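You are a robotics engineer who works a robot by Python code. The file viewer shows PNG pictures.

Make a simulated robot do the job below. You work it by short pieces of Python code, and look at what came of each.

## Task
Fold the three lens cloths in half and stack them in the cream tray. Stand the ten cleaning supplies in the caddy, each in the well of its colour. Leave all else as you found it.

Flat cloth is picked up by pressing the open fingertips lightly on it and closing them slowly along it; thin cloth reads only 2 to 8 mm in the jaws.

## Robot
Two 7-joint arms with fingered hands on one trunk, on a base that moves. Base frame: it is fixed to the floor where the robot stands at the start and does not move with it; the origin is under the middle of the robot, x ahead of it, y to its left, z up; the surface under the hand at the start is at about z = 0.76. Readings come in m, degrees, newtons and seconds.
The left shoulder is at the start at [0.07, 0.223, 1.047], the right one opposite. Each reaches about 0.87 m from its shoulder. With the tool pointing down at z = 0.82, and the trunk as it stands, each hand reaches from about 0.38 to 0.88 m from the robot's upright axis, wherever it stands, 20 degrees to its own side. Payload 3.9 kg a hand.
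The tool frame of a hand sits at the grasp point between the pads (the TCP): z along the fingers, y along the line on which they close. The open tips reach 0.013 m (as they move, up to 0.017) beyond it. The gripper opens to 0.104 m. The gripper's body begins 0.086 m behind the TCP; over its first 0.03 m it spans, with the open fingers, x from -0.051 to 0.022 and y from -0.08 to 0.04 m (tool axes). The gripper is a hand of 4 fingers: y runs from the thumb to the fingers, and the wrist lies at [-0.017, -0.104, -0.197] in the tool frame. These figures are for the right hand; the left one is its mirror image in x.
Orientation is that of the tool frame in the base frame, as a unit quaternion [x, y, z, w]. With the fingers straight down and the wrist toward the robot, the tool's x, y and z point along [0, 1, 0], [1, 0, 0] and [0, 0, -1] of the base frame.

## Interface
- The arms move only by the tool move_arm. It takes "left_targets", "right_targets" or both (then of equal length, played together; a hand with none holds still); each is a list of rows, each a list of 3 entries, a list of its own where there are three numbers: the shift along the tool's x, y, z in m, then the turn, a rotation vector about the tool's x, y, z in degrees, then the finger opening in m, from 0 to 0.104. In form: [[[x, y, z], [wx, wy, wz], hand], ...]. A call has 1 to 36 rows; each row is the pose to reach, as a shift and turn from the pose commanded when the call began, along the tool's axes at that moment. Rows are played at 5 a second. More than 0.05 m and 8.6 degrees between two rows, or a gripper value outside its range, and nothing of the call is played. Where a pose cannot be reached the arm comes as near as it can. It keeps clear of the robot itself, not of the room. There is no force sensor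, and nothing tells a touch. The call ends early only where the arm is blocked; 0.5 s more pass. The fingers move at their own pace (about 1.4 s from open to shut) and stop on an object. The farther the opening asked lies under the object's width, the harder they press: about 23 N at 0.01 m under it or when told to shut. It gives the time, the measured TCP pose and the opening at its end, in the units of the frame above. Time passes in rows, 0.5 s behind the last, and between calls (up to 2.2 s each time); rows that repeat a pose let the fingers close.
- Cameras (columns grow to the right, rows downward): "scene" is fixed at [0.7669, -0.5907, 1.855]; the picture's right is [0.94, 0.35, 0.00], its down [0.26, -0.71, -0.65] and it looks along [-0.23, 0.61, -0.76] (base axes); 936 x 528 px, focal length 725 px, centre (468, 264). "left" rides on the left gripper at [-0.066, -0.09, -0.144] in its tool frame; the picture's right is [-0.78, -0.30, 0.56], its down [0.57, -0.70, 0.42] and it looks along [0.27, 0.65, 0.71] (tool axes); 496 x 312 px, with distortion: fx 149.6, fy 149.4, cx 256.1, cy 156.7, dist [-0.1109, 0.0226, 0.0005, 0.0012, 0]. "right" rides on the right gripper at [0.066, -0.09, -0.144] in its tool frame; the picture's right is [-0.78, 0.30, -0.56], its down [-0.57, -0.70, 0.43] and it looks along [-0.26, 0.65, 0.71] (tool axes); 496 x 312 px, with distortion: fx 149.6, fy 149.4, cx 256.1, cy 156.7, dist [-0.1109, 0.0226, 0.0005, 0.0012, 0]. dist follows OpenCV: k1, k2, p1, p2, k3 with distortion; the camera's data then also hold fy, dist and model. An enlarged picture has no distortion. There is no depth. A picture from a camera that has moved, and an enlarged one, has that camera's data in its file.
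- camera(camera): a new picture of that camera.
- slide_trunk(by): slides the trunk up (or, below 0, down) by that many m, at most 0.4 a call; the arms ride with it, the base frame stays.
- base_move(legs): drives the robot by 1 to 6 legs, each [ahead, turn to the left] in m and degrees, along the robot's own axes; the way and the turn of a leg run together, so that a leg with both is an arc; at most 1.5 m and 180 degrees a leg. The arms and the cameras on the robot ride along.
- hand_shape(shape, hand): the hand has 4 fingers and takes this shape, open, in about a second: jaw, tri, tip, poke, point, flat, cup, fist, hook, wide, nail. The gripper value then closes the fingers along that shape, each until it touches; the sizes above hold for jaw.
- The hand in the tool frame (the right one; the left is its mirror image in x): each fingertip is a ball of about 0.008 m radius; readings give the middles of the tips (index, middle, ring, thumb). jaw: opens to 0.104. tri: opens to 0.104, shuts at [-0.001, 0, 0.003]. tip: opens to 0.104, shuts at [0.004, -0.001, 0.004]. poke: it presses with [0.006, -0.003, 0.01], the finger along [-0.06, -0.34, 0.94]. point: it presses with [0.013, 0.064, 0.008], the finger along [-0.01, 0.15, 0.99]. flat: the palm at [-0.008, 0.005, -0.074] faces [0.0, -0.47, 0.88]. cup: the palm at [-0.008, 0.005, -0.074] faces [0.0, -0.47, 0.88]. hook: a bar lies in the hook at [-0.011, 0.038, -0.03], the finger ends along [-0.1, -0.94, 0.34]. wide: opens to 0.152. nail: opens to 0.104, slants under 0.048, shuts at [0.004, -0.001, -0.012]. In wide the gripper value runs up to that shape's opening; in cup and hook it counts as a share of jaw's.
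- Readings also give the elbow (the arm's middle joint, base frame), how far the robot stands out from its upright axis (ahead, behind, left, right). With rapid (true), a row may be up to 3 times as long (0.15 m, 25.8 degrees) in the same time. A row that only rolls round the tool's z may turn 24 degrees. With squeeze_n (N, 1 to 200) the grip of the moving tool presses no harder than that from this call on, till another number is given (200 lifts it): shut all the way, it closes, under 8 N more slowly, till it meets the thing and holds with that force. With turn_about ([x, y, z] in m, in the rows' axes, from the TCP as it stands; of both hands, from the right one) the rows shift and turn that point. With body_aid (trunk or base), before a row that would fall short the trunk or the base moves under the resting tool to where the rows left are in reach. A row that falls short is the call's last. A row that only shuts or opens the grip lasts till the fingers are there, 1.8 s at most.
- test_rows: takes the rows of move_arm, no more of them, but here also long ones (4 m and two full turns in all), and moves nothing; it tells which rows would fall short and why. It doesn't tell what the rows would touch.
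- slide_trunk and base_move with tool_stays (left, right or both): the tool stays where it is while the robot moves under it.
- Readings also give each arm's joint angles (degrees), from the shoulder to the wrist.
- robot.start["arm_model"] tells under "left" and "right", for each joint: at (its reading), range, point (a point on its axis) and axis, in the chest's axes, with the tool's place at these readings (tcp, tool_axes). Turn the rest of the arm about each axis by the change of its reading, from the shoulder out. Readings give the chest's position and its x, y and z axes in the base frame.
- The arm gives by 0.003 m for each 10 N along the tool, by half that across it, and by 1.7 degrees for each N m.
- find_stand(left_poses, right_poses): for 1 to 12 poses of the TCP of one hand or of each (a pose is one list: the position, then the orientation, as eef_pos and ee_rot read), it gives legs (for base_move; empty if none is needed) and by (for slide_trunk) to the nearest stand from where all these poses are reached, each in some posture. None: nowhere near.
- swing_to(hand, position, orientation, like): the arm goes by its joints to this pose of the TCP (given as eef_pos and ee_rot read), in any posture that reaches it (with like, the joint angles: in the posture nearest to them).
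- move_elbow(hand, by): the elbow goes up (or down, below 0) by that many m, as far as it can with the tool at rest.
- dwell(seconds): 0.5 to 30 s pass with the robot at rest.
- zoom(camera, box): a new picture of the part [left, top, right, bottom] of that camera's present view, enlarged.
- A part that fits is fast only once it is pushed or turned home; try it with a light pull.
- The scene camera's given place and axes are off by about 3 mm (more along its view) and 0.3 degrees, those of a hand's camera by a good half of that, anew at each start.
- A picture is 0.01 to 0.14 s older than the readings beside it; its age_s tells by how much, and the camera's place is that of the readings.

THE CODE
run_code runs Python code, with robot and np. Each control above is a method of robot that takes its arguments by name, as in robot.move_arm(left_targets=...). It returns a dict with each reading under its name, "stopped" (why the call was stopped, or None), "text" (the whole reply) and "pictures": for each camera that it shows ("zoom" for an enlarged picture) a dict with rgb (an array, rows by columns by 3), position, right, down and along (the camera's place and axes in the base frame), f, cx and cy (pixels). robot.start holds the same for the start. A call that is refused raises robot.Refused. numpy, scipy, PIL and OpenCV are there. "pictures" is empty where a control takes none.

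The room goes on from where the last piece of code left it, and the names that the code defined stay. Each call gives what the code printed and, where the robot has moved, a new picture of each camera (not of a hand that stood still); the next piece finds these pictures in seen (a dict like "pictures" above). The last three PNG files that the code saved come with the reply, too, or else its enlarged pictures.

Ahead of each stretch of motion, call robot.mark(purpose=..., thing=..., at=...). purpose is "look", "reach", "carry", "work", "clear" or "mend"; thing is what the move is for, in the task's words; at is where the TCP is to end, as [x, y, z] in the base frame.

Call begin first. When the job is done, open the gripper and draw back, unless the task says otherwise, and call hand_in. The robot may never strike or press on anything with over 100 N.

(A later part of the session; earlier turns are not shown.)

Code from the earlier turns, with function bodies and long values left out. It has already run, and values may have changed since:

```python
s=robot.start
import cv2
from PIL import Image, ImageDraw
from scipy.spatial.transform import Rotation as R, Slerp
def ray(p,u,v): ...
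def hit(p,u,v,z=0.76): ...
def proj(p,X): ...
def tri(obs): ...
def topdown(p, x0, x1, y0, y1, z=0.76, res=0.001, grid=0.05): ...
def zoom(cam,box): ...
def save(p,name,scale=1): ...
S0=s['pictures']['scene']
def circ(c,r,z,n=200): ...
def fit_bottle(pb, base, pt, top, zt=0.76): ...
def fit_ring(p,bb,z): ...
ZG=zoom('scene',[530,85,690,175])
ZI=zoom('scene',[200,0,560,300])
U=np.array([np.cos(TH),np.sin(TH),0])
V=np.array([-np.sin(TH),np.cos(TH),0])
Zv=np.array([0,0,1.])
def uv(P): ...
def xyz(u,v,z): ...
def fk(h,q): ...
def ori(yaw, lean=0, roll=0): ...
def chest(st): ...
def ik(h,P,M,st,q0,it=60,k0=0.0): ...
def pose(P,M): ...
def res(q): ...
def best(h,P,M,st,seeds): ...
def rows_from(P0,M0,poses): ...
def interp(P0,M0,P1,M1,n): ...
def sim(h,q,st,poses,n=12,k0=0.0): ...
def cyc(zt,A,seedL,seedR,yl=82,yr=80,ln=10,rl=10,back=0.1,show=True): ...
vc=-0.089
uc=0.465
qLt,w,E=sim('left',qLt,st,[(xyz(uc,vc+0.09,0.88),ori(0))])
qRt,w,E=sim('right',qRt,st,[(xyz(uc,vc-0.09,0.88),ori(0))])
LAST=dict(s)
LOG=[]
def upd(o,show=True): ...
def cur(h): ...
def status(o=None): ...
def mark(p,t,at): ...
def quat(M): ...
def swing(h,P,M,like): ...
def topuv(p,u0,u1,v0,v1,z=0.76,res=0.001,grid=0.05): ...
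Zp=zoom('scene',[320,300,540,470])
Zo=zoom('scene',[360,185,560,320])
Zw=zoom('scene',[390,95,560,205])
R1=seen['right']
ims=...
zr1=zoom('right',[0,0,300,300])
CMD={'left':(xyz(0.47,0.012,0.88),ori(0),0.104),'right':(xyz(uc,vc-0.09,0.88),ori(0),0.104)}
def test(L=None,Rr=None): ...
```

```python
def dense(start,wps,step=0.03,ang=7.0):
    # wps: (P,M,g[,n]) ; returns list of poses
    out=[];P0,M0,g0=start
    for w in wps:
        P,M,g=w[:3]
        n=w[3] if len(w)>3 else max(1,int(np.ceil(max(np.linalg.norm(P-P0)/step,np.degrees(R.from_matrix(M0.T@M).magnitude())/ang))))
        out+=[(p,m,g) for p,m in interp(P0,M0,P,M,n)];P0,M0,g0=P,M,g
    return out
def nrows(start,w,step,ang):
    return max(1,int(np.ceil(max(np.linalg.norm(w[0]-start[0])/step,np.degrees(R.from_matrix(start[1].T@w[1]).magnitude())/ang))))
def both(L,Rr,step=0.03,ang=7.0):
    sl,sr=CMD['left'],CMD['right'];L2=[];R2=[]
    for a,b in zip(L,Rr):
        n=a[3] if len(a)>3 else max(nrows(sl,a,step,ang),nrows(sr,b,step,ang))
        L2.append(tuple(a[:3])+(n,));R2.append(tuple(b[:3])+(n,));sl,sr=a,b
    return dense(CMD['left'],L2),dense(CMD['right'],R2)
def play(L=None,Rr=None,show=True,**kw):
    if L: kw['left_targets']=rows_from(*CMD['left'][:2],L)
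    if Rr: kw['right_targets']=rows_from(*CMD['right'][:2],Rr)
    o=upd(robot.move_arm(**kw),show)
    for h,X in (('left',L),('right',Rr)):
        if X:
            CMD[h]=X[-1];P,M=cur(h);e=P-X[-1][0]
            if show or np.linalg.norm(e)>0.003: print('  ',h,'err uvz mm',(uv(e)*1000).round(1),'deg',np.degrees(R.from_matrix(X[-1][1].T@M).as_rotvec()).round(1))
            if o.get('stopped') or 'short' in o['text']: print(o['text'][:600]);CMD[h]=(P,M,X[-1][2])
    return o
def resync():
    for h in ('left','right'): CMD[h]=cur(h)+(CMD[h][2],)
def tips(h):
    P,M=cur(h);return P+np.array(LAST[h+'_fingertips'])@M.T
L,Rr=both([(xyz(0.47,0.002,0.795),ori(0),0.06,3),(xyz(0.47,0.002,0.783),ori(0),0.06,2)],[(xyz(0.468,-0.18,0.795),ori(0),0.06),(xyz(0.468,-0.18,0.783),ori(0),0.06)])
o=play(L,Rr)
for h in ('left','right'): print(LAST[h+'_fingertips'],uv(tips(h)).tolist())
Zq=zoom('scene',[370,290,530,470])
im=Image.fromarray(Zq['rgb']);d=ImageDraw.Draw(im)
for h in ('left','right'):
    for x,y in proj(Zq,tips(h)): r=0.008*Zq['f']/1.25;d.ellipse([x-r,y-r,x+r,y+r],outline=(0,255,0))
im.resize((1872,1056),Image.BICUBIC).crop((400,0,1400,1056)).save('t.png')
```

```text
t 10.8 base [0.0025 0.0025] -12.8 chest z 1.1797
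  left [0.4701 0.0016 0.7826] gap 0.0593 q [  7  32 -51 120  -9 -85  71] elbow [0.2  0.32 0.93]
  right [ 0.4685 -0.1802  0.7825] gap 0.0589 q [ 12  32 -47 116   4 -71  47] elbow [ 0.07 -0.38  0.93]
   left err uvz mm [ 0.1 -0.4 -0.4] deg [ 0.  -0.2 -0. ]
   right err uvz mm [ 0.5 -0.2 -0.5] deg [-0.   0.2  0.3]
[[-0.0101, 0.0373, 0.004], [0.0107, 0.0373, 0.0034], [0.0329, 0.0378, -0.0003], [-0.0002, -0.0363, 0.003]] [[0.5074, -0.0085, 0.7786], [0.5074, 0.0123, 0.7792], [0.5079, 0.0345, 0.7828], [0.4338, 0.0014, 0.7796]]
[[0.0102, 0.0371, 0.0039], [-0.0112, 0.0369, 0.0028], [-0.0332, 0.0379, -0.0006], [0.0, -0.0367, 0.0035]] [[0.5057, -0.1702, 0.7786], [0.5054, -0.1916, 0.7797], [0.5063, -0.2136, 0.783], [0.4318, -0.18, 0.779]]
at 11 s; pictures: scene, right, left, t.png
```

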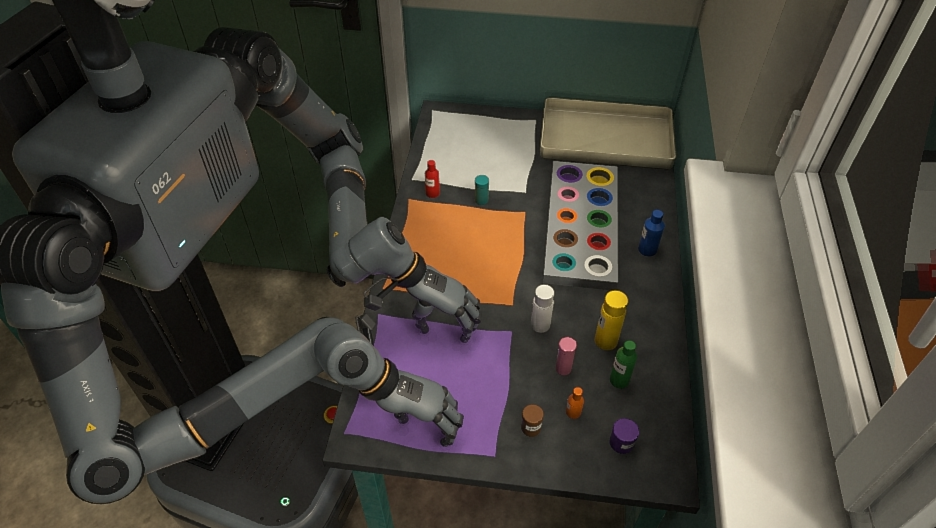

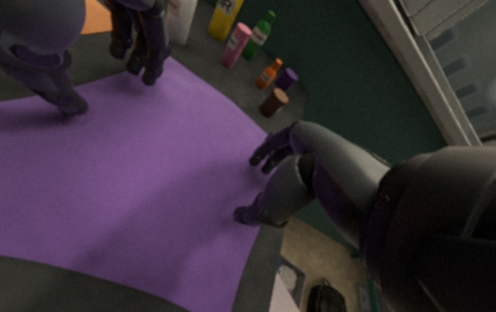

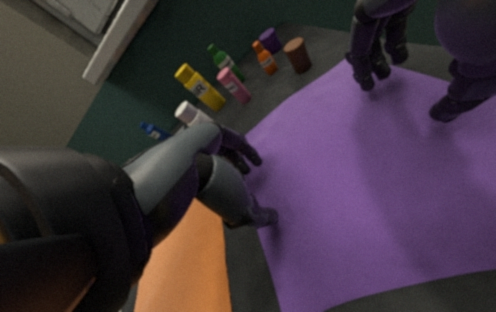

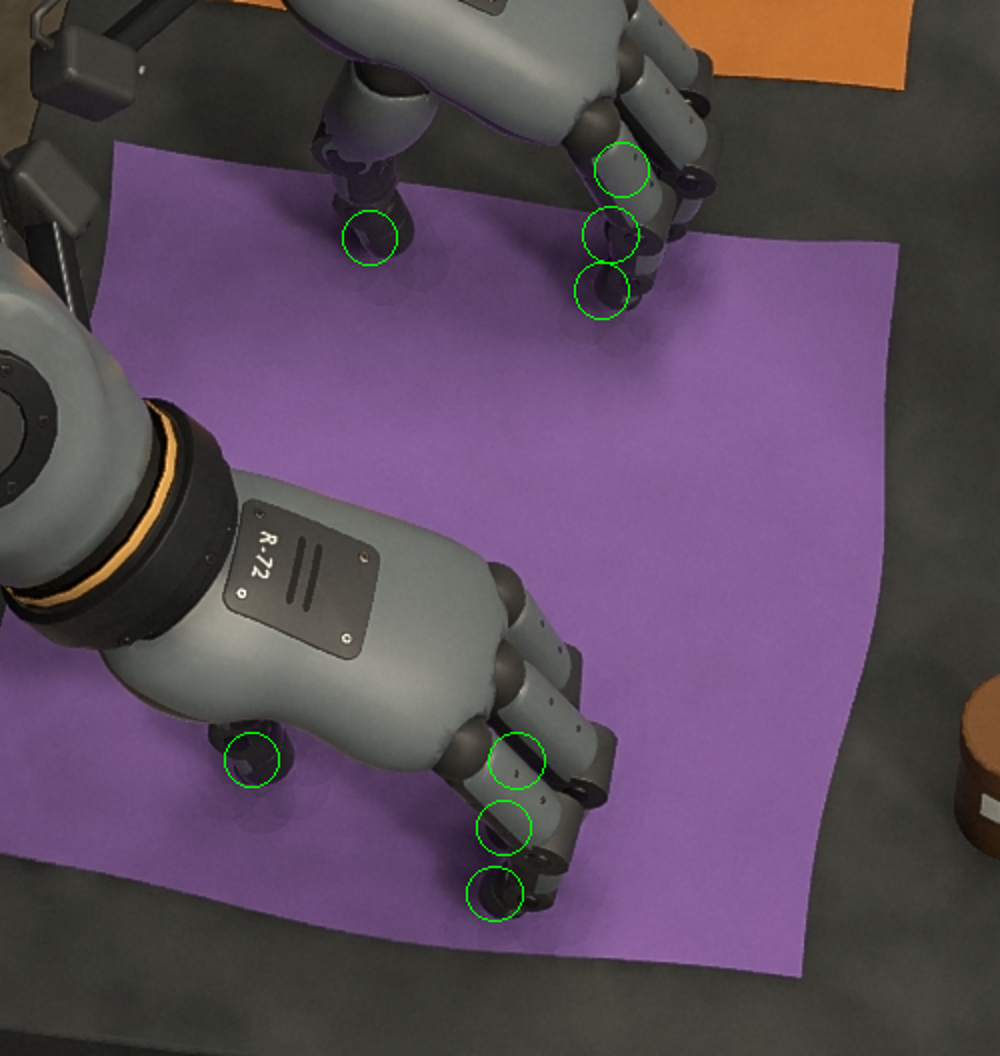

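```python
o=play([(xyz(0.468,0.002,0.776),ori(0),0.06),(xyz(0.468,0.002,0.7705),ori(0),0.06)],[(xyz(0.4675,-0.18,0.776),ori(0),0.06),(xyz(0.4675,-0.18,0.7705),ori(0),0.06)])
for h in ('left','right'): print(LAST[h+'_fingertips'],uv(tips(h)).tolist())
Zq=zoom('scene',[370,290,530,470])
```

```text
t 11.6 base [0.0025 0.0025] -12.8 chest z 1.1799
  left [0.468  0.0018 0.7713] gap 0.0608 q [  6  32 -51 119 -11 -84  72] elbow [0.2  0.32 0.93]
  right [ 0.468  -0.1798  0.7729] gap 0.0605 q [ 12  32 -48 114   3 -69  47] elbow [ 0.07 -0.38  0.93]
   left err uvz mm [ 0.  -0.2  0.8] deg [-0.1 -0.1  0.1]
   right err uvz mm [0.5 0.2 2.4] deg [-0.1  0.1  0.3]
[[-0.0101, 0.0373, 0.004], [0.0106, 0.0384, 0.0033], [0.0329, 0.0378, -0.0003], [0.0001, -0.0396, 0.0032]] [[0.5053, -0.0084, 0.7674], [0.5064, 0.0123, 0.768], [0.5059, 0.0346, 0.7716], [0.4284, 0.0019, 0.7681]]
[[0.0102, 0.0371, 0.0039], [-0.0108, 0.0384, 0.0041], [-0.0332, 0.0379, -0.0006], [-0.0001, -0.0397, 0.0034]] [[0.5052, -0.1697, 0.7691], [0.5064, -0.1907, 0.7688], [0.5057, -0.2132, 0.7735], [0.4283, -0.1796, 0.7694]]
at 12 s; pictures: scene, right, left, 036_zoom.png
```

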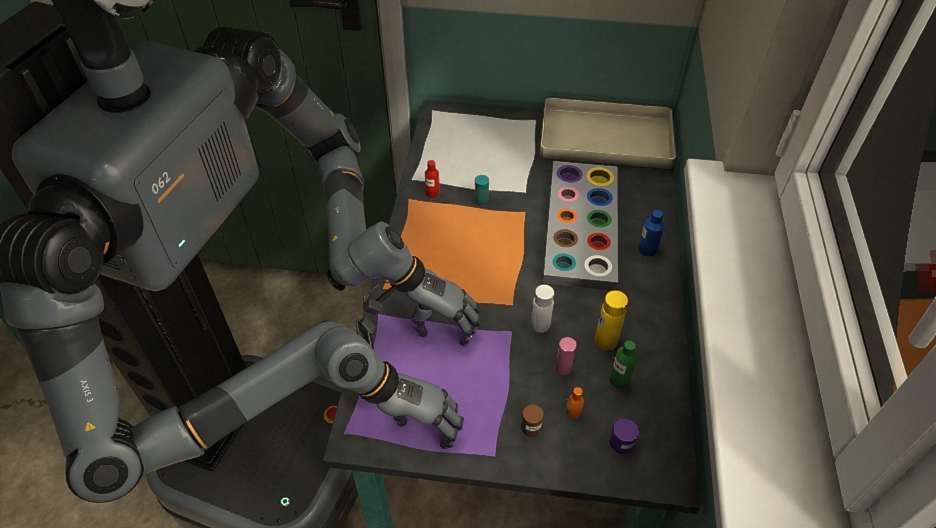

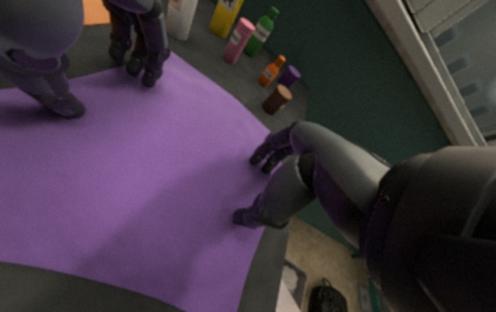

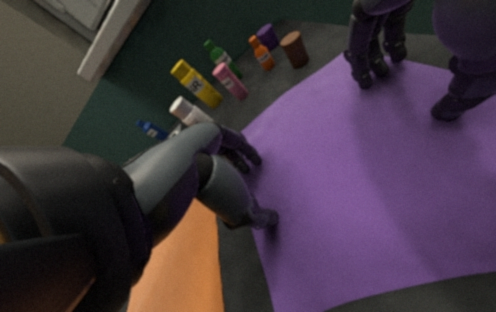

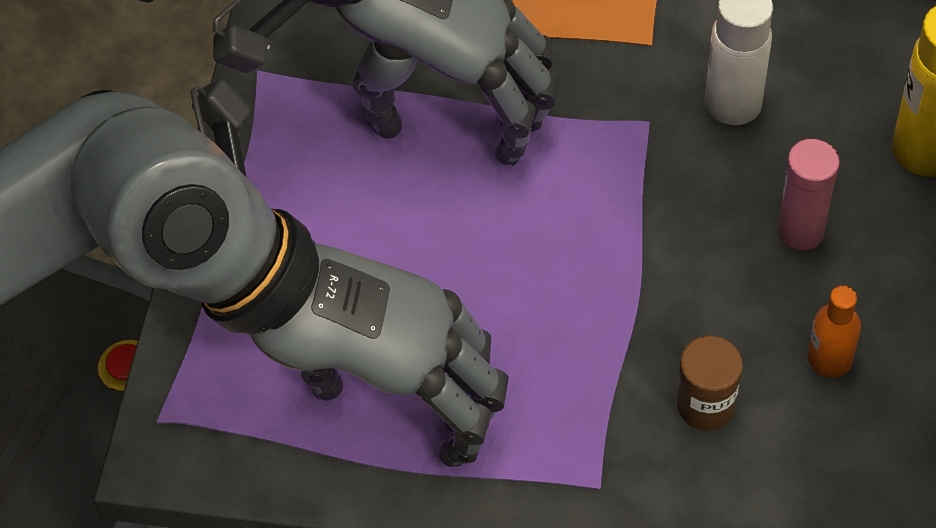

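```python
mark('work','purple lens cloth',xyz(0.468,-0.18,0.772))
gs=[0.054,0.048,0.042,0.036,0.03,0.024,0.018,0.012,0.006,0.0,0.0]
o=play([(xyz(0.468,0.002,0.770),ori(0),g) for g in gs],[(xyz(0.4675,-0.18,0.7715),ori(0),g) for g in gs])
for h in ('left','right'): print(LAST[h+'_fingertips'],uv(tips(h)).tolist())
Zq=zoom('scene',[370,290,530,470])
```

```text
t 16.4 base [0.0025 0.0025] -12.8 chest z 1.1798
  left [0.467  0.0011 0.772 ] gap 0.0 q [  6  32 -51 119 -10 -84  72] elbow [0.2  0.32 0.93]
  right [ 0.4675 -0.1798  0.773 ] gap 0.009 q [ 12  32 -48 114   3 -69  47] elbow [ 0.07 -0.38  0.93]
   left err uvz mm [-1.  -0.9  2. ] deg [ 0.  -0.2  0.1]
   right err uvz mm [-0.   0.2  1.5] deg [-0.1  0.1  0.3]
[[-0.0073, 0.0041, 0.0047], [0.011, 0.0128, 0.004], [0.0295, 0.0026, -0.0007], [-0.0004, -0.0064, 0.0038]] [[0.4711, -0.0063, 0.7673], [0.4799, 0.012, 0.768], [0.4697, 0.0305, 0.7726], [0.4606, 0.0007, 0.7682]]
[[0.008, 0.011, 0.0033], [-0.0111, 0.0117, 0.0029], [-0.0299, 0.0082, 0.0003], [0.0009, -0.004, -0.0001]] [[0.4785, -0.1719, 0.7697], [0.4791, -0.191, 0.7701], [0.4755, -0.2098, 0.7727], [0.4635, -0.1789, 0.7731]]
at 16 s; pictures: scene, right, left, 039_zoom.png
```

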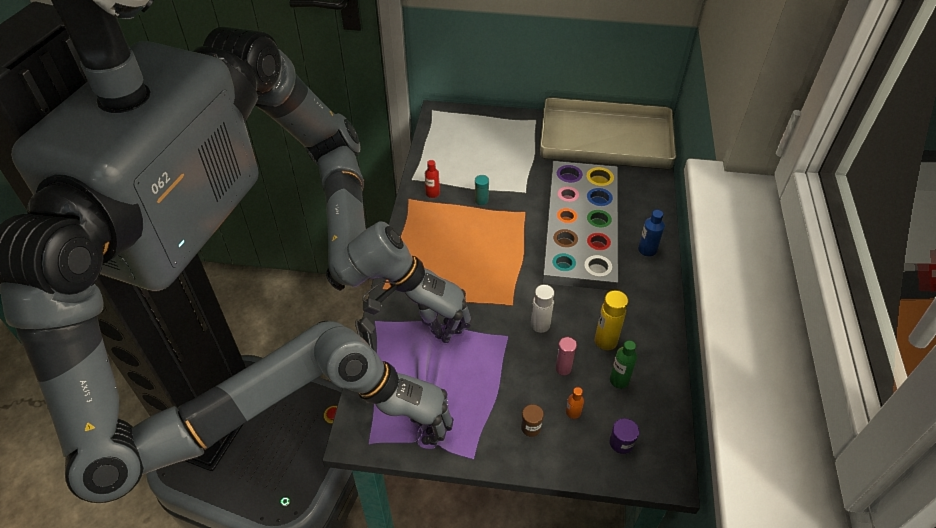

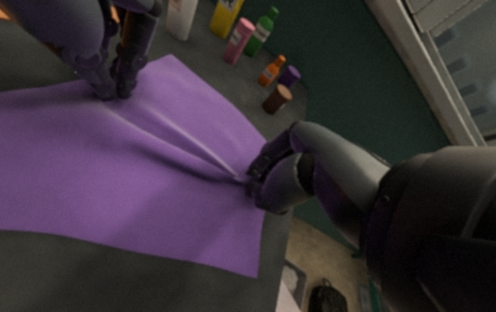

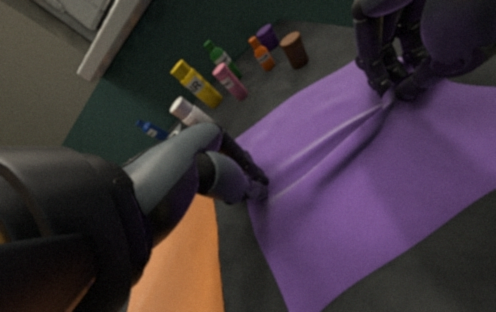

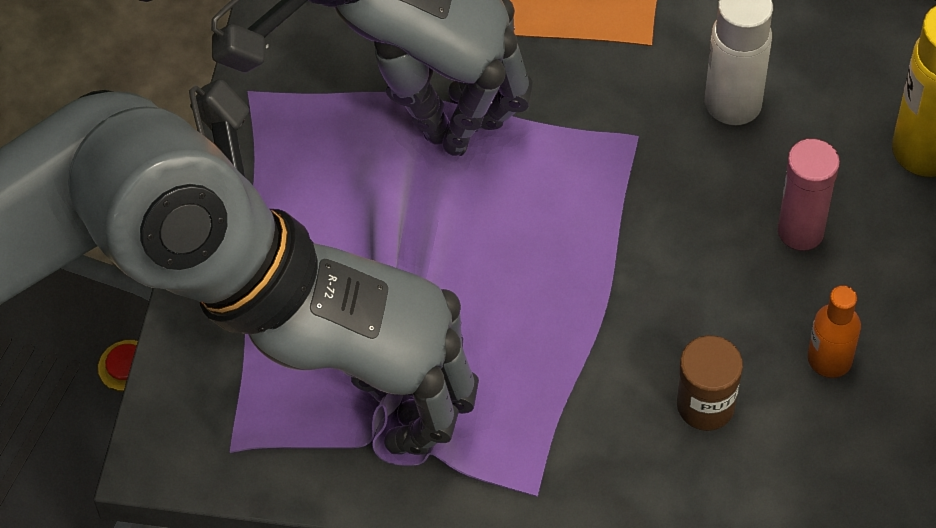

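```python
Za=zoom('scene',[400,295,500,355]);Zb=zoom('scene',[385,400,485,465]);zr2=zoom('right',[40,30,300,230]);zl2=zoom('left',[200,50,460,260])
save(Za,'a.png');save(Zb,'b.png');save(np.hstack([zr2['rgb'],zl2['rgb']]),'c.png',1.8)
```

```text
at 16 s; pictures: a.png, b.png, c.png
```

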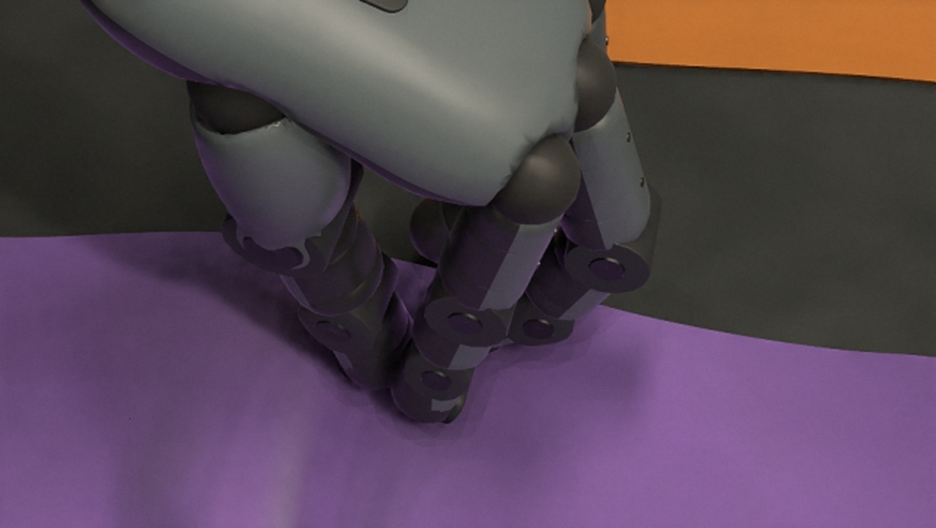

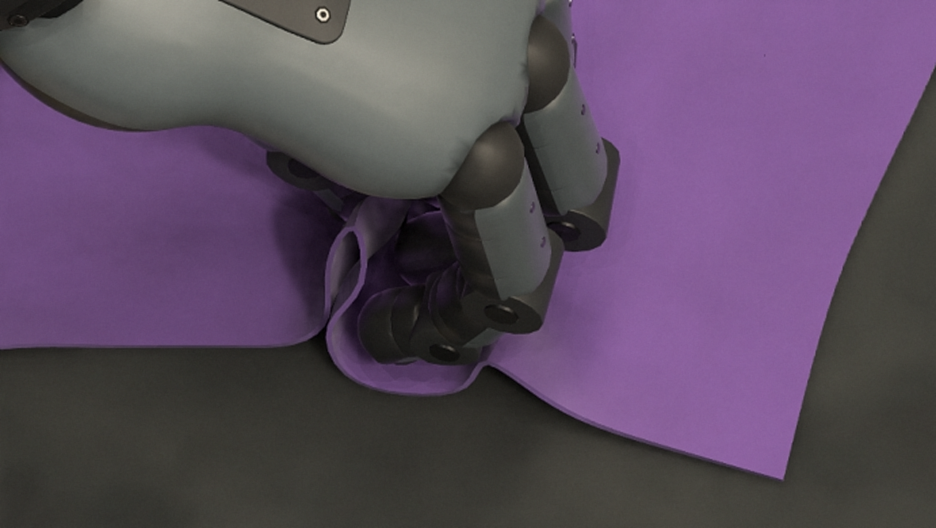

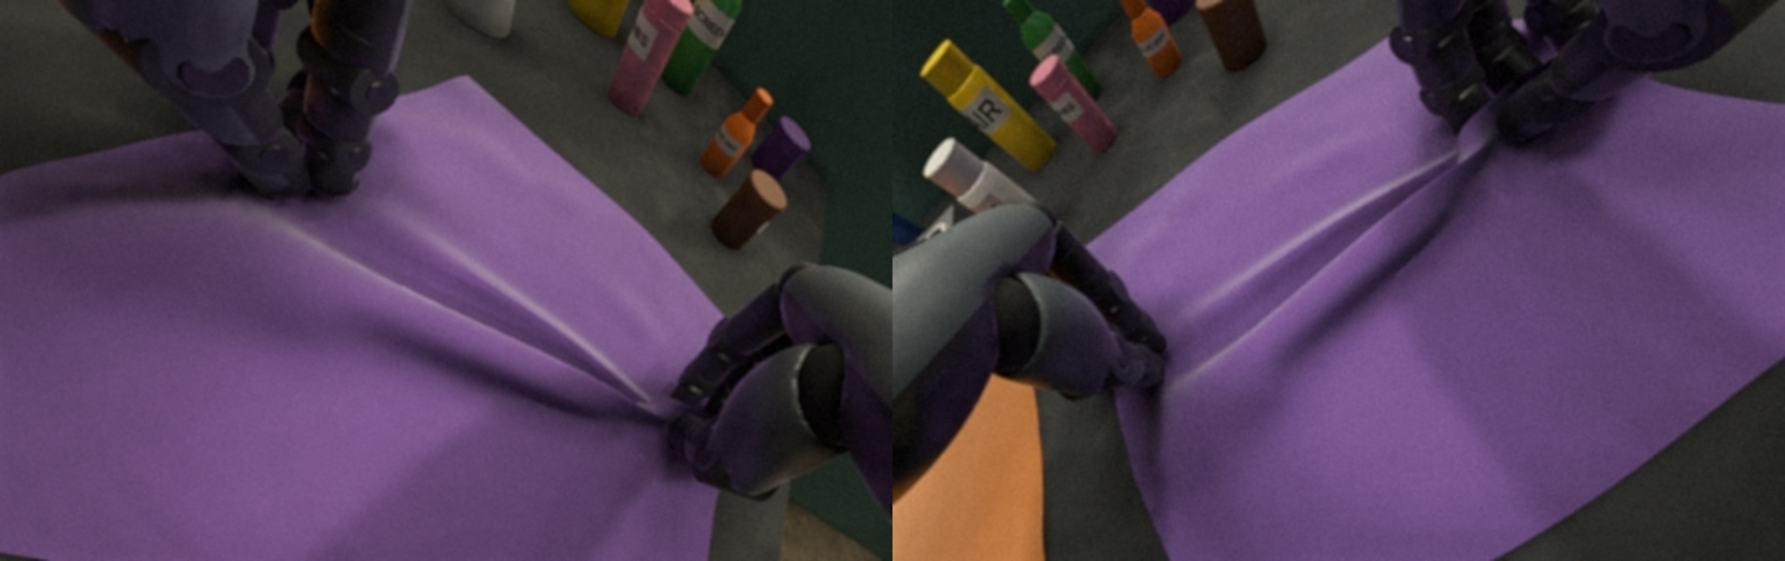

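```python
ims=[topuv(Zq,0.3,0.63,-0.25,0.07,res=0.0006),topuv(seen['right'],0.3,0.63,-0.25,0.07,res=0.0006),topuv(seen['left'],0.3,0.63,-0.25,0.07,res=0.0006)]
Image.fromarray(np.hstack([np.array(i) for i in ims])).save('cl.png')
test([(xyz(0.466,-0.012,0.775),ori(-10),0.06)],None)
```

```text
reach ok: every row is in reach
left fingertips at the last pose, as now bent (base frame): [[0.461, 0.085, 0.77], [0.47, 0.103, 0
at 16 s; pictures: scene, cl.png
```

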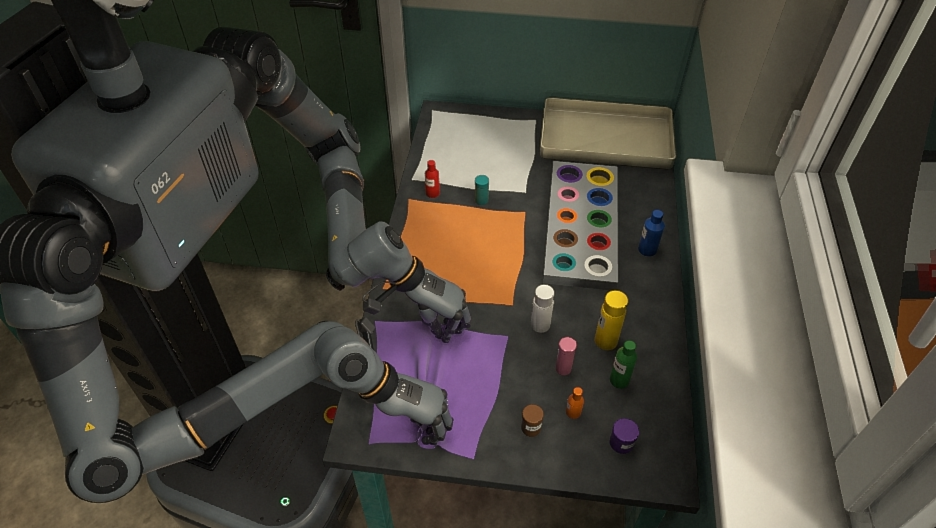

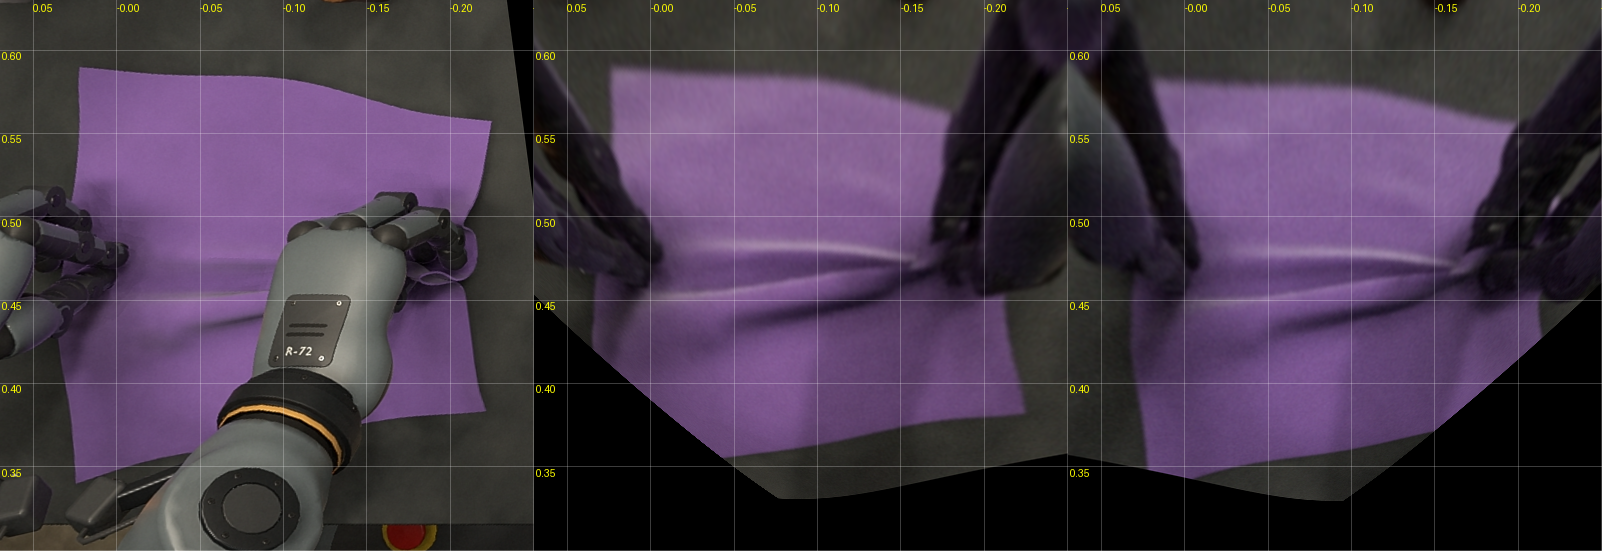

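```python
mark('mend','purple lens cloth',xyz(0.464,-0.008,0.77))
Ml=ori(-8)
o=play([(xyz(0.467,0.001,0.785),ori(-3),0.02),(xyz(0.464,-0.008,0.787),Ml,0.07),(xyz(0.464,-0.008,0.787),Ml,0.07),(xyz(0.464,-0.008,0.777),Ml,0.07),(xyz(0.464,-0.008,0.7695),Ml,0.07),(xyz(0.464,-0.008,0.7695),Ml,0.064),(xyz(0.464,-0.008,0.7695),Ml,0.058),(xyz(0.464,-0.008,0.7695),Ml,0.052),(xyz(0.464,-0.008,0.7695),Ml,0.046)],None)
for h in ('left',): print(LAST[h+'_fingertips'],uv(tips(h)).tolist())
Zq=zoom('scene',[370,290,530,470]);zr2=zoom('right',[40,30,300,230])
topuv(Zq,0.3,0.63,-0.25,0.07,res=0.0006).save('cl.png');save(zr2,'c.png',2)
```

```text
t 19.9 base [0.0025 0.0025] -12.8 chest z 1.1802
  left [ 0.4637 -0.0083  0.7709] gap 0.0472 q [  7  35 -53 120  -8 -79  68] elbow [0.21 0.33 0.93]
  right [ 0.4675 -0.18    0.7738] gap 0.0059 q [ 12  32 -48 114   3 -69  47] elbow [ 0.07 -0.38  0.93]
   left err uvz mm [-0.3 -0.3  1.4] deg [ 0.  -0.2 -0.1]
[[-0.0097, 0.0309, 0.004], [0.0107, 0.0301, 0.0037], [0.0318, 0.0308, -0.0001], [0.0001, -0.0329, 0.0033]] [[0.493, -0.0222, 0.7669], [0.495, -0.0019, 0.7672], [0.4985, 0.019, 0.7709], [0.4311, -0.0037, 0.7676]]
at 21 s; pictures: scene, left, cl.png, c.png
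```

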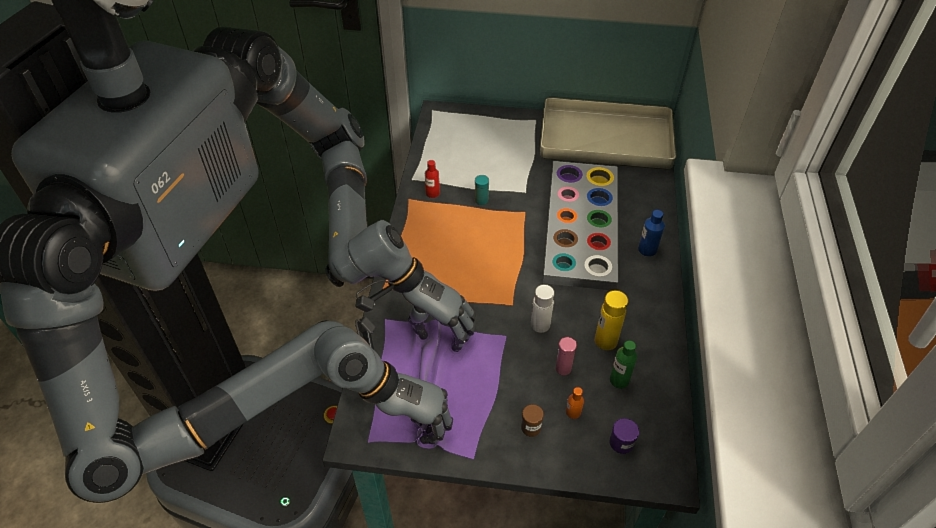

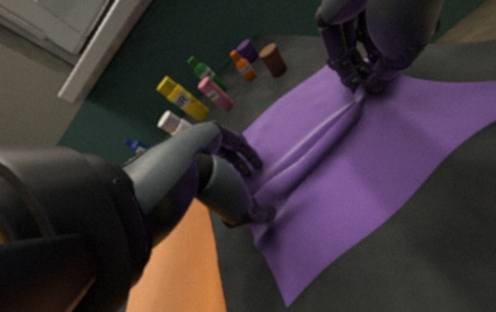

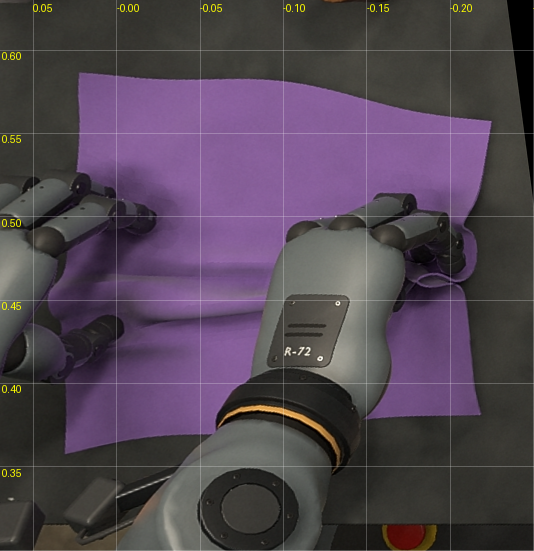

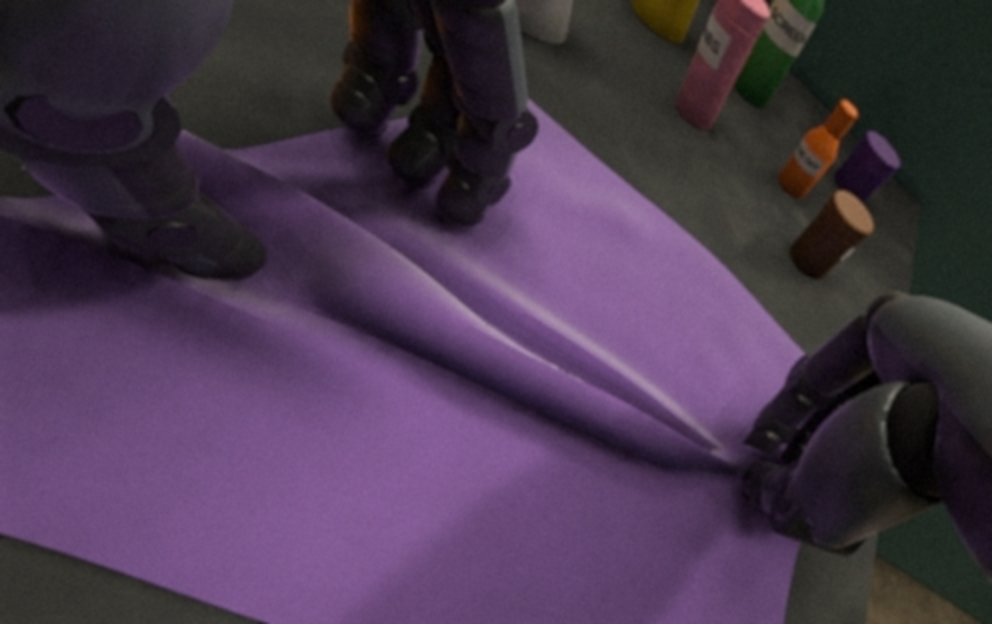

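```python
mark('work','purple lens cloth',xyz(0.464,-0.008,0.77))
o=play([(xyz(0.464,-0.008,0.7695),Ml,g) for g in (0.04,0.034,0.028,0.022,0.016,0.01,0.005,0.0)],None)
for h in ('left','right'): print(LAST[h+'_fingertips'],uv(tips(h)).tolist())
Zq=zoom('scene',[370,290,530,470]);zr2=zoom('right',[40,30,300,230])
topuv(Zq,0.3,0.63,-0.25,0.07,res=0.0006).save('cl.png');save(zr2,'c.png',2)
```

```text
t 24.3 base [0.0025 0.0025] -12.8 chest z 1.1802
  left [ 0.4642 -0.0084  0.7709] gap 0.009 q [  7  35 -53 120  -8 -79  68] elbow [0.21 0.33 0.93]
  right [ 0.4677 -0.1799  0.7738] gap 0.0059 q [ 12  32 -48 114   3 -69  47] elbow [ 0.07 -0.38  0.93]
   left err uvz mm [ 0.2 -0.4  1.4] deg [-0.1 -0.1 -0.1]
[[-0.0084, 0.0119, 0.0031], [0.0109, 0.009, 0.0025], [0.0302, 0.0064, 0.0002], [-0.0017, -0.0021, -0.001]] [[0.4748, -0.0184, 0.7678], [0.4746, 0.0011, 0.7684], [0.4746, 0.0206, 0.7707], [0.4619, -0.0098, 0.7719]]
[[0.0079, 0.0101, 0.0037], [-0.0113, 0.0111, 0.0039], [-0.0297, 0.0051, -0.0007], [0.0006, -0.0054, -0.0002]] [[0.4778, -0.172, 0.7702], [0.4787, -0.1912, 0.7699], [0.4726, -0.2096, 0.7744], [0.4623, -0.1793, 0.774]]
at 26 s; pictures: scene, left, cl.png, c.png
```

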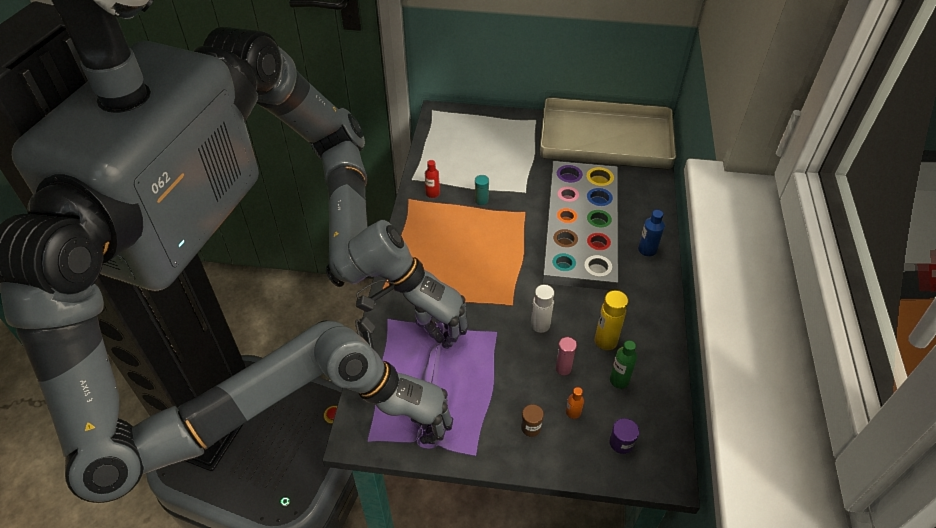

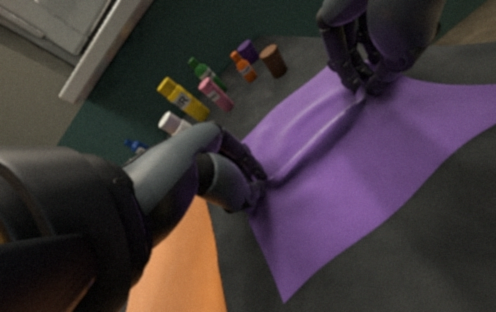

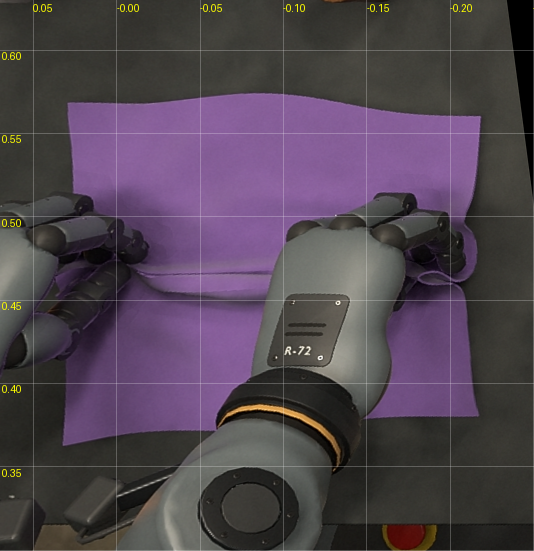

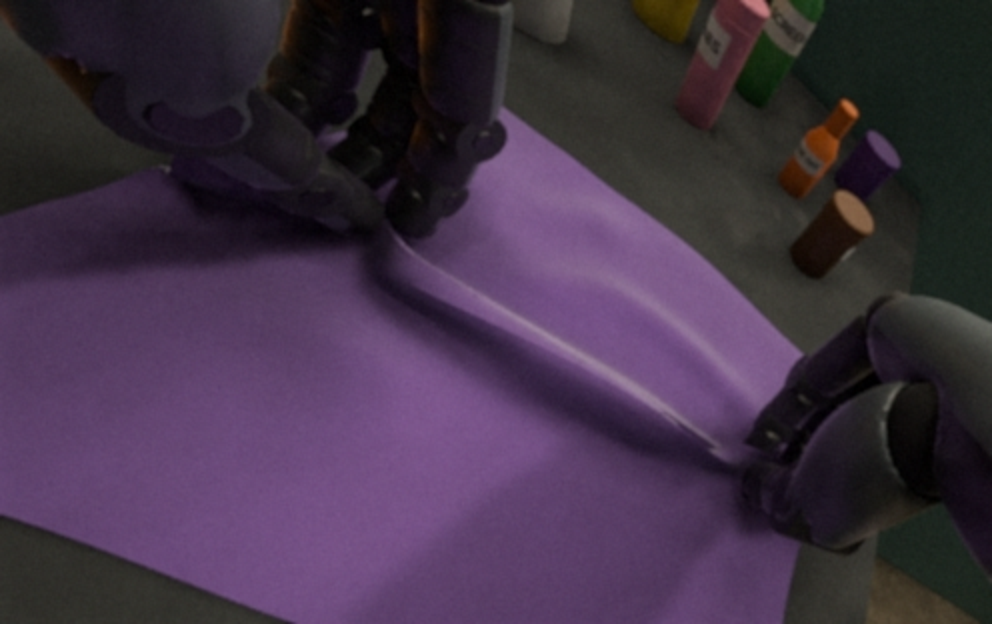

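```python
def hitv(p,x,y,v):
    d=ray(p,x,y);o=p['position'];return o+d*(v-o@V)/(d@V)
print('plate',uv(hitv(ZI,418,50,0.725)),'lever',uv(hitv(ZI,312,8,0.675)),uv(hitv(ZI,405,10,0.675)))
def legs_to(A):
    x,y,hd=LAST['robot x, y, heading'];p=uv([x,y,0])[:2];hd-=12.8
    d=np.array(A[:2])-p;ch=np.degrees(np.arctan2(d[1],d[0]));h0=2*ch-A[2];th=np.radians(A[2]-h0)
    return [[0.0,float(h0-hd)],[float(np.linalg.norm(d)*(th/2)/np.sin(th/2) if abs(th)>1e-6 else np.linalg.norm(d)),float(np.degrees(th))]]
def stands(st,legs,n=8):
    u,v,h,z=st;out=[]
    for a,t in legs:
        for i in range(n):
            hm=np.radians(h+t/n/2);u+=a/n*np.cos(hm);v+=a/n*np.sin(hm);h+=t/n;out.append((u,v,h,z))
    return out
def stnow():
    x,y,hd=LAST['robot x, y, heading'];p=uv([x,y,0]);return (p[0],p[1],hd-12.8,LAST['chest position'][2])
def pair(u,v,z,yaw,lean,roll,half,dl=-8,dr=0):
    n=xyz(-np.sin(np.radians(yaw)),np.cos(np.radians(yaw)),0)
    return (xyz(u,v,z)+half*n,ori(yaw+dl,lean,roll),0.0),(xyz(u,v,z)-half*n,ori(yaw+dr,lean,roll),0.0)
def check(A,carry,tray,legs=None):
    st=stnow();legs=legs or legs_to(A);SS=stands(st,legs);print('legs',np.round(legs,3).tolist(),np.round(SS[-1],3))
    for i,h in enumerate(('left','right')):
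        q,w,E=sim(h,LAST[h+'_joint angles'],st,[c_[i][:2] for c_ in carry]);print(h,'carry',round(w,3),q.round(),E[-1].round(2))
        p,m,pts,_=fk(h,q);T=np.array([[uv(chest(S)[1]@x+chest(S)[0]) for x in (p,pts[3])] for S in SS])
        print('   tcp max v',T[:,0,1].max(),'end',T[-1,0],'elbow end',T[-1,1],'elbow max u',T[:,1,0].max())
        for t_ in tray:
            q,w,E=sim(h,q,SS[-1],[t_[i][:2]]);print('   tray',round(w,3),q.round(),E[-1].round(2),'maxv',E[:,1].max().round(2),'wrist',uv(chest(SS[-1])[1]@fk(h,q)[2][5]+chest(SS[-1])[0]).round(2))
HF=0.086
for A in [(0.16,0.22,42),(0.17,0.20,45)]:
    check(A,[pair(0.466,-0.094,0.87,0,0,0,HF),pair(0.55,-0.17,0.985,10,18,8,HF)],[pair(0.763,0.46,0.91,90,15,12,HF,-12,-8),pair(0.763,0.655,0.785,90,15,12,HF,-12,-8)])
```

```text
plate [0.1489 0.725  0.9293] lever [0.0342 0.675  1.0093] [0.1551 0.675  1.0156]
legs [[0.0, 78.981], [0.271, -24.181]] [ 0.16  0.22 42.    1.18]
left carry 0.0 [ 30.  23. -49. 123. -13. -99.  72.] [0.3  0.24 0.95]
   tcp max v 0.6046 end [0.5388 0.6046 0.985 ] elbow end [0.1405 0.6033 0.9536] elbow max u 0.2594
   tray 0.0 [  45.  -14.  -60.   70.  -21. -104.  104.] [0.29 0.47 0.99] maxv 0.6 wrist [0.59 0.33 1.07]
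   tray 0.0 [ 43.   2. -57.  58. -17. -75. 106.] [0.25 0.54 0.98] maxv 0.54 wrist [0.59 0.52 0.94]
right carry 0.0 [ 26.  41. -30. 122.  19. -69.  30.] [ 0.13 -0.42  0.99]
   tcp max v 0.5381 end [0.6944 0.5314 0.985 ] elbow end [0.5825 0.078  0.9889] elbow max u 0.5825
   tray 0.0 [ 25.  56. -24.  99.  61. -44. -14.] [0.61 0.02 1.04] maxv 0.07 wrist [0.8  0.31 1.07]
   tray 0.0 [ 54.  20. -42.  40.  62. -27. -30.] [0.58 0.25 1.04] maxv 0.25 wrist [0.8  0.51 0.95]
legs [[0.0, 67.197], [0.259, -9.397]] [ 0.17  0.2  45.    1.18]
left carry 0.0 [ 30.  23. -49. 123. -13. -99.  72.] [0.3  0.24 0.95]
   tcp max v 0.6039 end [0.5281 0.6039 0.985 ] elbow end [0.1305 0.5817 0.9536] elbow max u 0.2666
   tray 0.0 [  45.  -13.  -61.   72.  -20. -102.  102.] [0.28 0.46 0.99] maxv 0.57 wrist [0.59 0.33 1.07]
   tray 0.0 [ 44.   1. -58.  56. -16. -72. 105.] [0.25 0.53 0.98] maxv 0.53 wrist [0.59 0.52 0.94]
right carry 0.0 [ 26.  41. -30. 122.  19. -69.  30.] [ 0.13 -0.42  0.99]
   tcp max v 0.5389 end [0.6873 0.5389 0.985 ] elbow end [0.5993 0.0803 0.9889] elbow max u 0.5993
   tray 0.0 [ 22.  57. -22. 102.  58. -44. -10.] [0.62 0.01 1.04] maxv 0.07 wrist [0.8  0.31 1.07]
   tray 0.0 [ 52.  22. -41.  43.  56. -27. -23.] [0.59 0.24 1.03] maxv 0.24 wrist [0.8  0.51 0.95]
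at 26 s; pictures: none, as the robot has not moved
```

```python
def pp(u,v,z,yaw,lean,roll,half,dl=-8,dr=0,g=0.0,n=None):
    a,b=pair(u,v,z,yaw,lean,roll,half,dl,dr);a=a[:2]+(g,);b=b[:2]+(g,)
    return (a+(n,),b+(n,)) if n else (a,b)
def pplay(ps,step=0.03,ang=7,dotest=True,**kw):
    L,Rr=both([p[0] for p in ps],[p[1] for p in ps],step,ang)
    if dotest:
        o=robot.test_rows(left_targets=rows_from(*CMD['left'][:2],L),right_targets=rows_from(*CMD['right'][:2],Rr))
        if 'short' in o['text']: print('NOT PLAYED',len(L),o['text'][:700]);return None
    return play(L,Rr,**kw)
mark('work','purple lens cloth',xyz(0.54,-0.25,0.985))
o=pplay([pp(0.466,-0.094,0.79,0,0,0,HF,n=2),pp(0.468,-0.094,0.88,0,3,0,HF,n=5),pp(0.49,-0.11,0.95,3,10,3,HF,n=3),pp(0.54,-0.165,0.985,10,18,8,HF,n=3)])
Zq=zoom('scene',[380,220,600,480])
```

```text
t 28.7 base [0.0025 0.0025] -12.8 chest z 1.1808
  left [ 0.5249 -0.0803  0.9854] gap 0.0 q [ 29  23 -49 125 -13 -99  72] elbow [0.3  0.24 0.95]
  right [ 0.5546 -0.2498  0.9858] gap 0.0055 q [ 25  40 -31 124  17 -71  31] elbow [ 0.12 -0.43  0.99]
   left err uvz mm [-0.2  0.   0.4] deg [ 0.2 -0.  -0.2]
   right err uvz mm [-0.3 -0.1  0.8] deg [-0.1 -0.1  0.1]
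at 30 s; pictures: scene, right, left, 057_zoom.png
```

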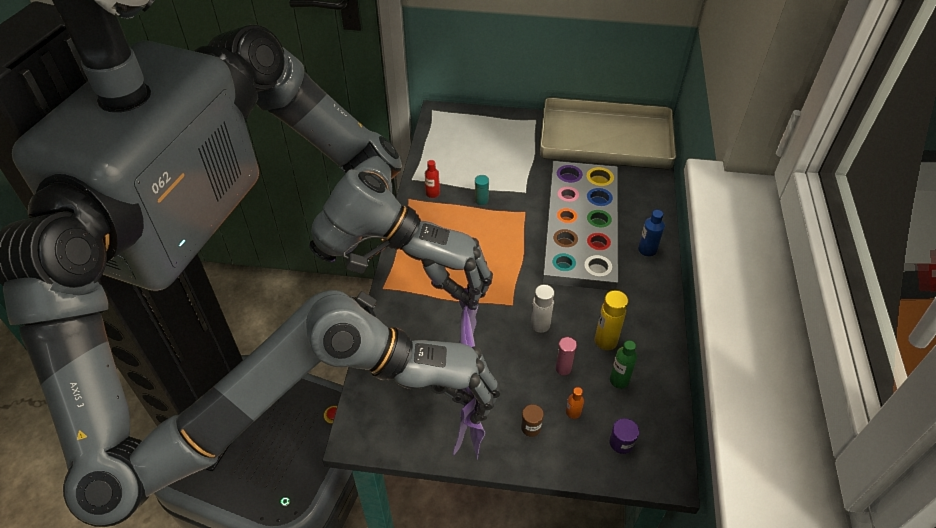

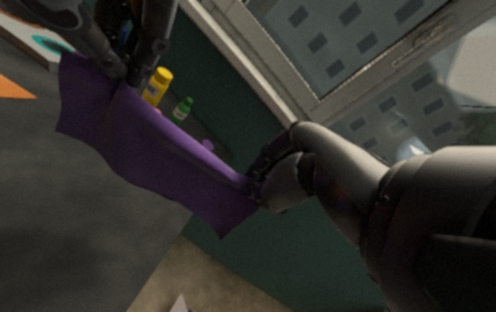

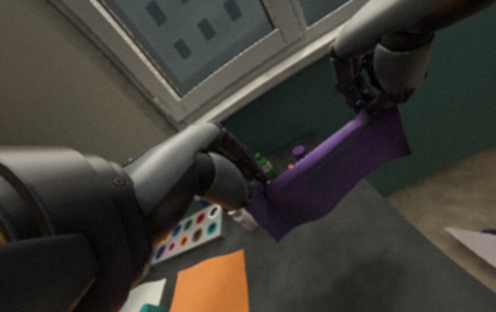

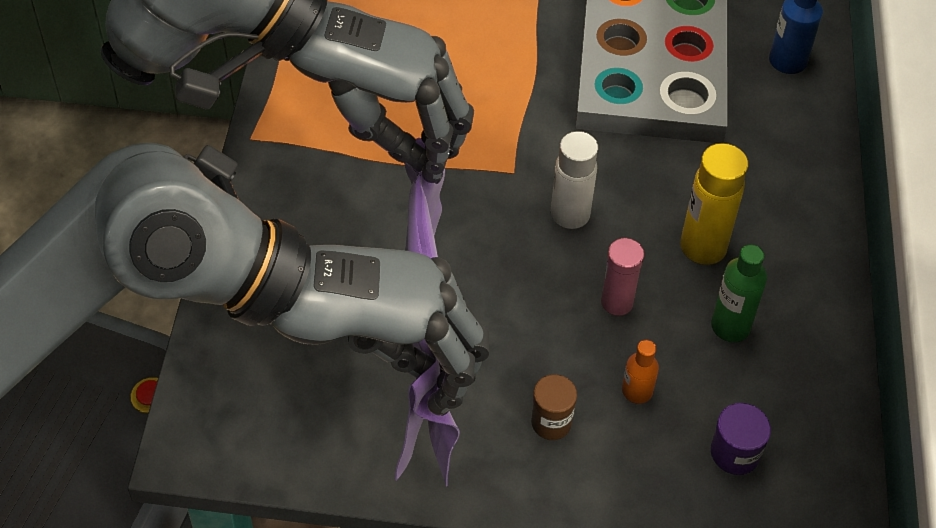

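```python
A=(0.17,0.20,45)
print(tri([(Zq,397,480),(seen['right'],221,239),(seen['left'],410,154)]))
mark('carry','purple lens cloth',xyz(0.69,0.53,0.985))
o=upd(robot.base_move(legs=legs_to(A)));resync()
print(LAST['stands out'])
```

```text
(array([ 0.58636181, -0.15931062,  0.88759067]), [np.float64(0.0011235403541478592), np.float64(0.00014552973864731243), np.float64(0.000985316435641435)])
t 35.4 base [0.1645 0.203 ] 45.9 chest z 1.1803
  left [0.5066 0.6113 0.9842] gap 0.0 q [ 29  23 -49 125 -13 -99  72] elbow [0.11 0.58 0.95]
  right [0.667  0.5491 0.9844] gap 0.0055 q [ 25  41 -32 124  17 -70  32] elbow [0.6  0.09 0.99]
[0.64, 0.24, 0.37, 0.47]
at 36 s; pictures: scene, right, left
```

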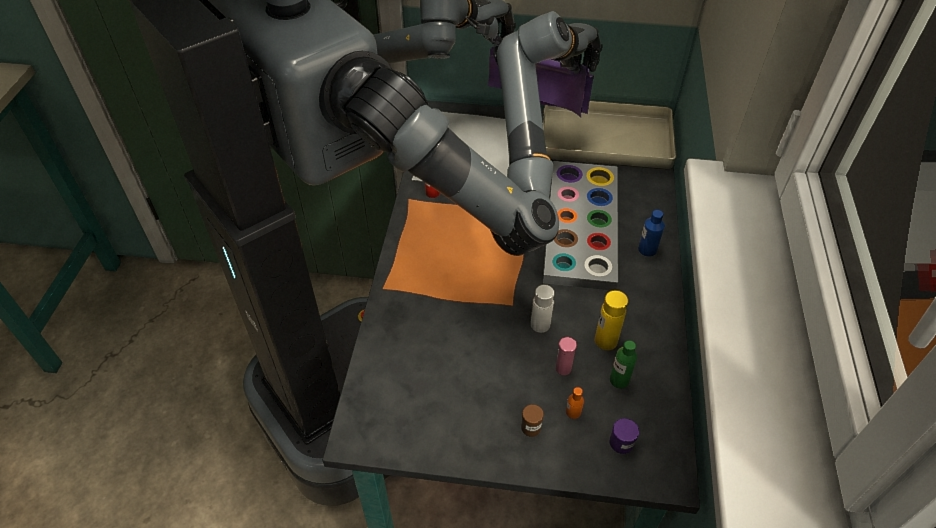

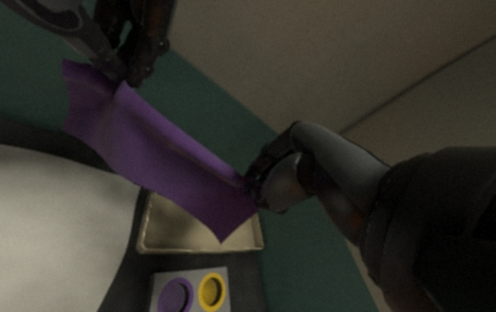

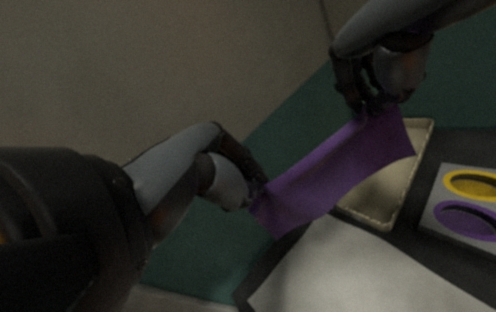

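```python
ims=[topuv(ZG,0.55,0.97,0.38,0.76,z=0.797,res=0.0008),topuv(seen['right'],0.55,0.97,0.38,0.76,z=0.797,res=0.0008),topuv(seen['left'],0.55,0.97,0.38,0.76,z=0.797,res=0.0008)]
Image.fromarray(np.hstack([np.array(i) for i in ims])).save('cl.png')
ims=[topuv(S0,0.2,0.97,0.38,0.78,z=0.76,res=0.0012),topuv(seen['right'],0.2,0.97,0.38,0.78,z=0.76,res=0.0012),topuv(seen['left'],0.2,0.97,0.38,0.78,z=0.76,res=0.0012)]
Image.fromarray(np.clip(np.hstack([np.array(i) for i in ims])*1.8,0,255).astype(np.uint8)).save('c2.png')
```

```text
at 36 s; pictures: cl.png, c2.png
```

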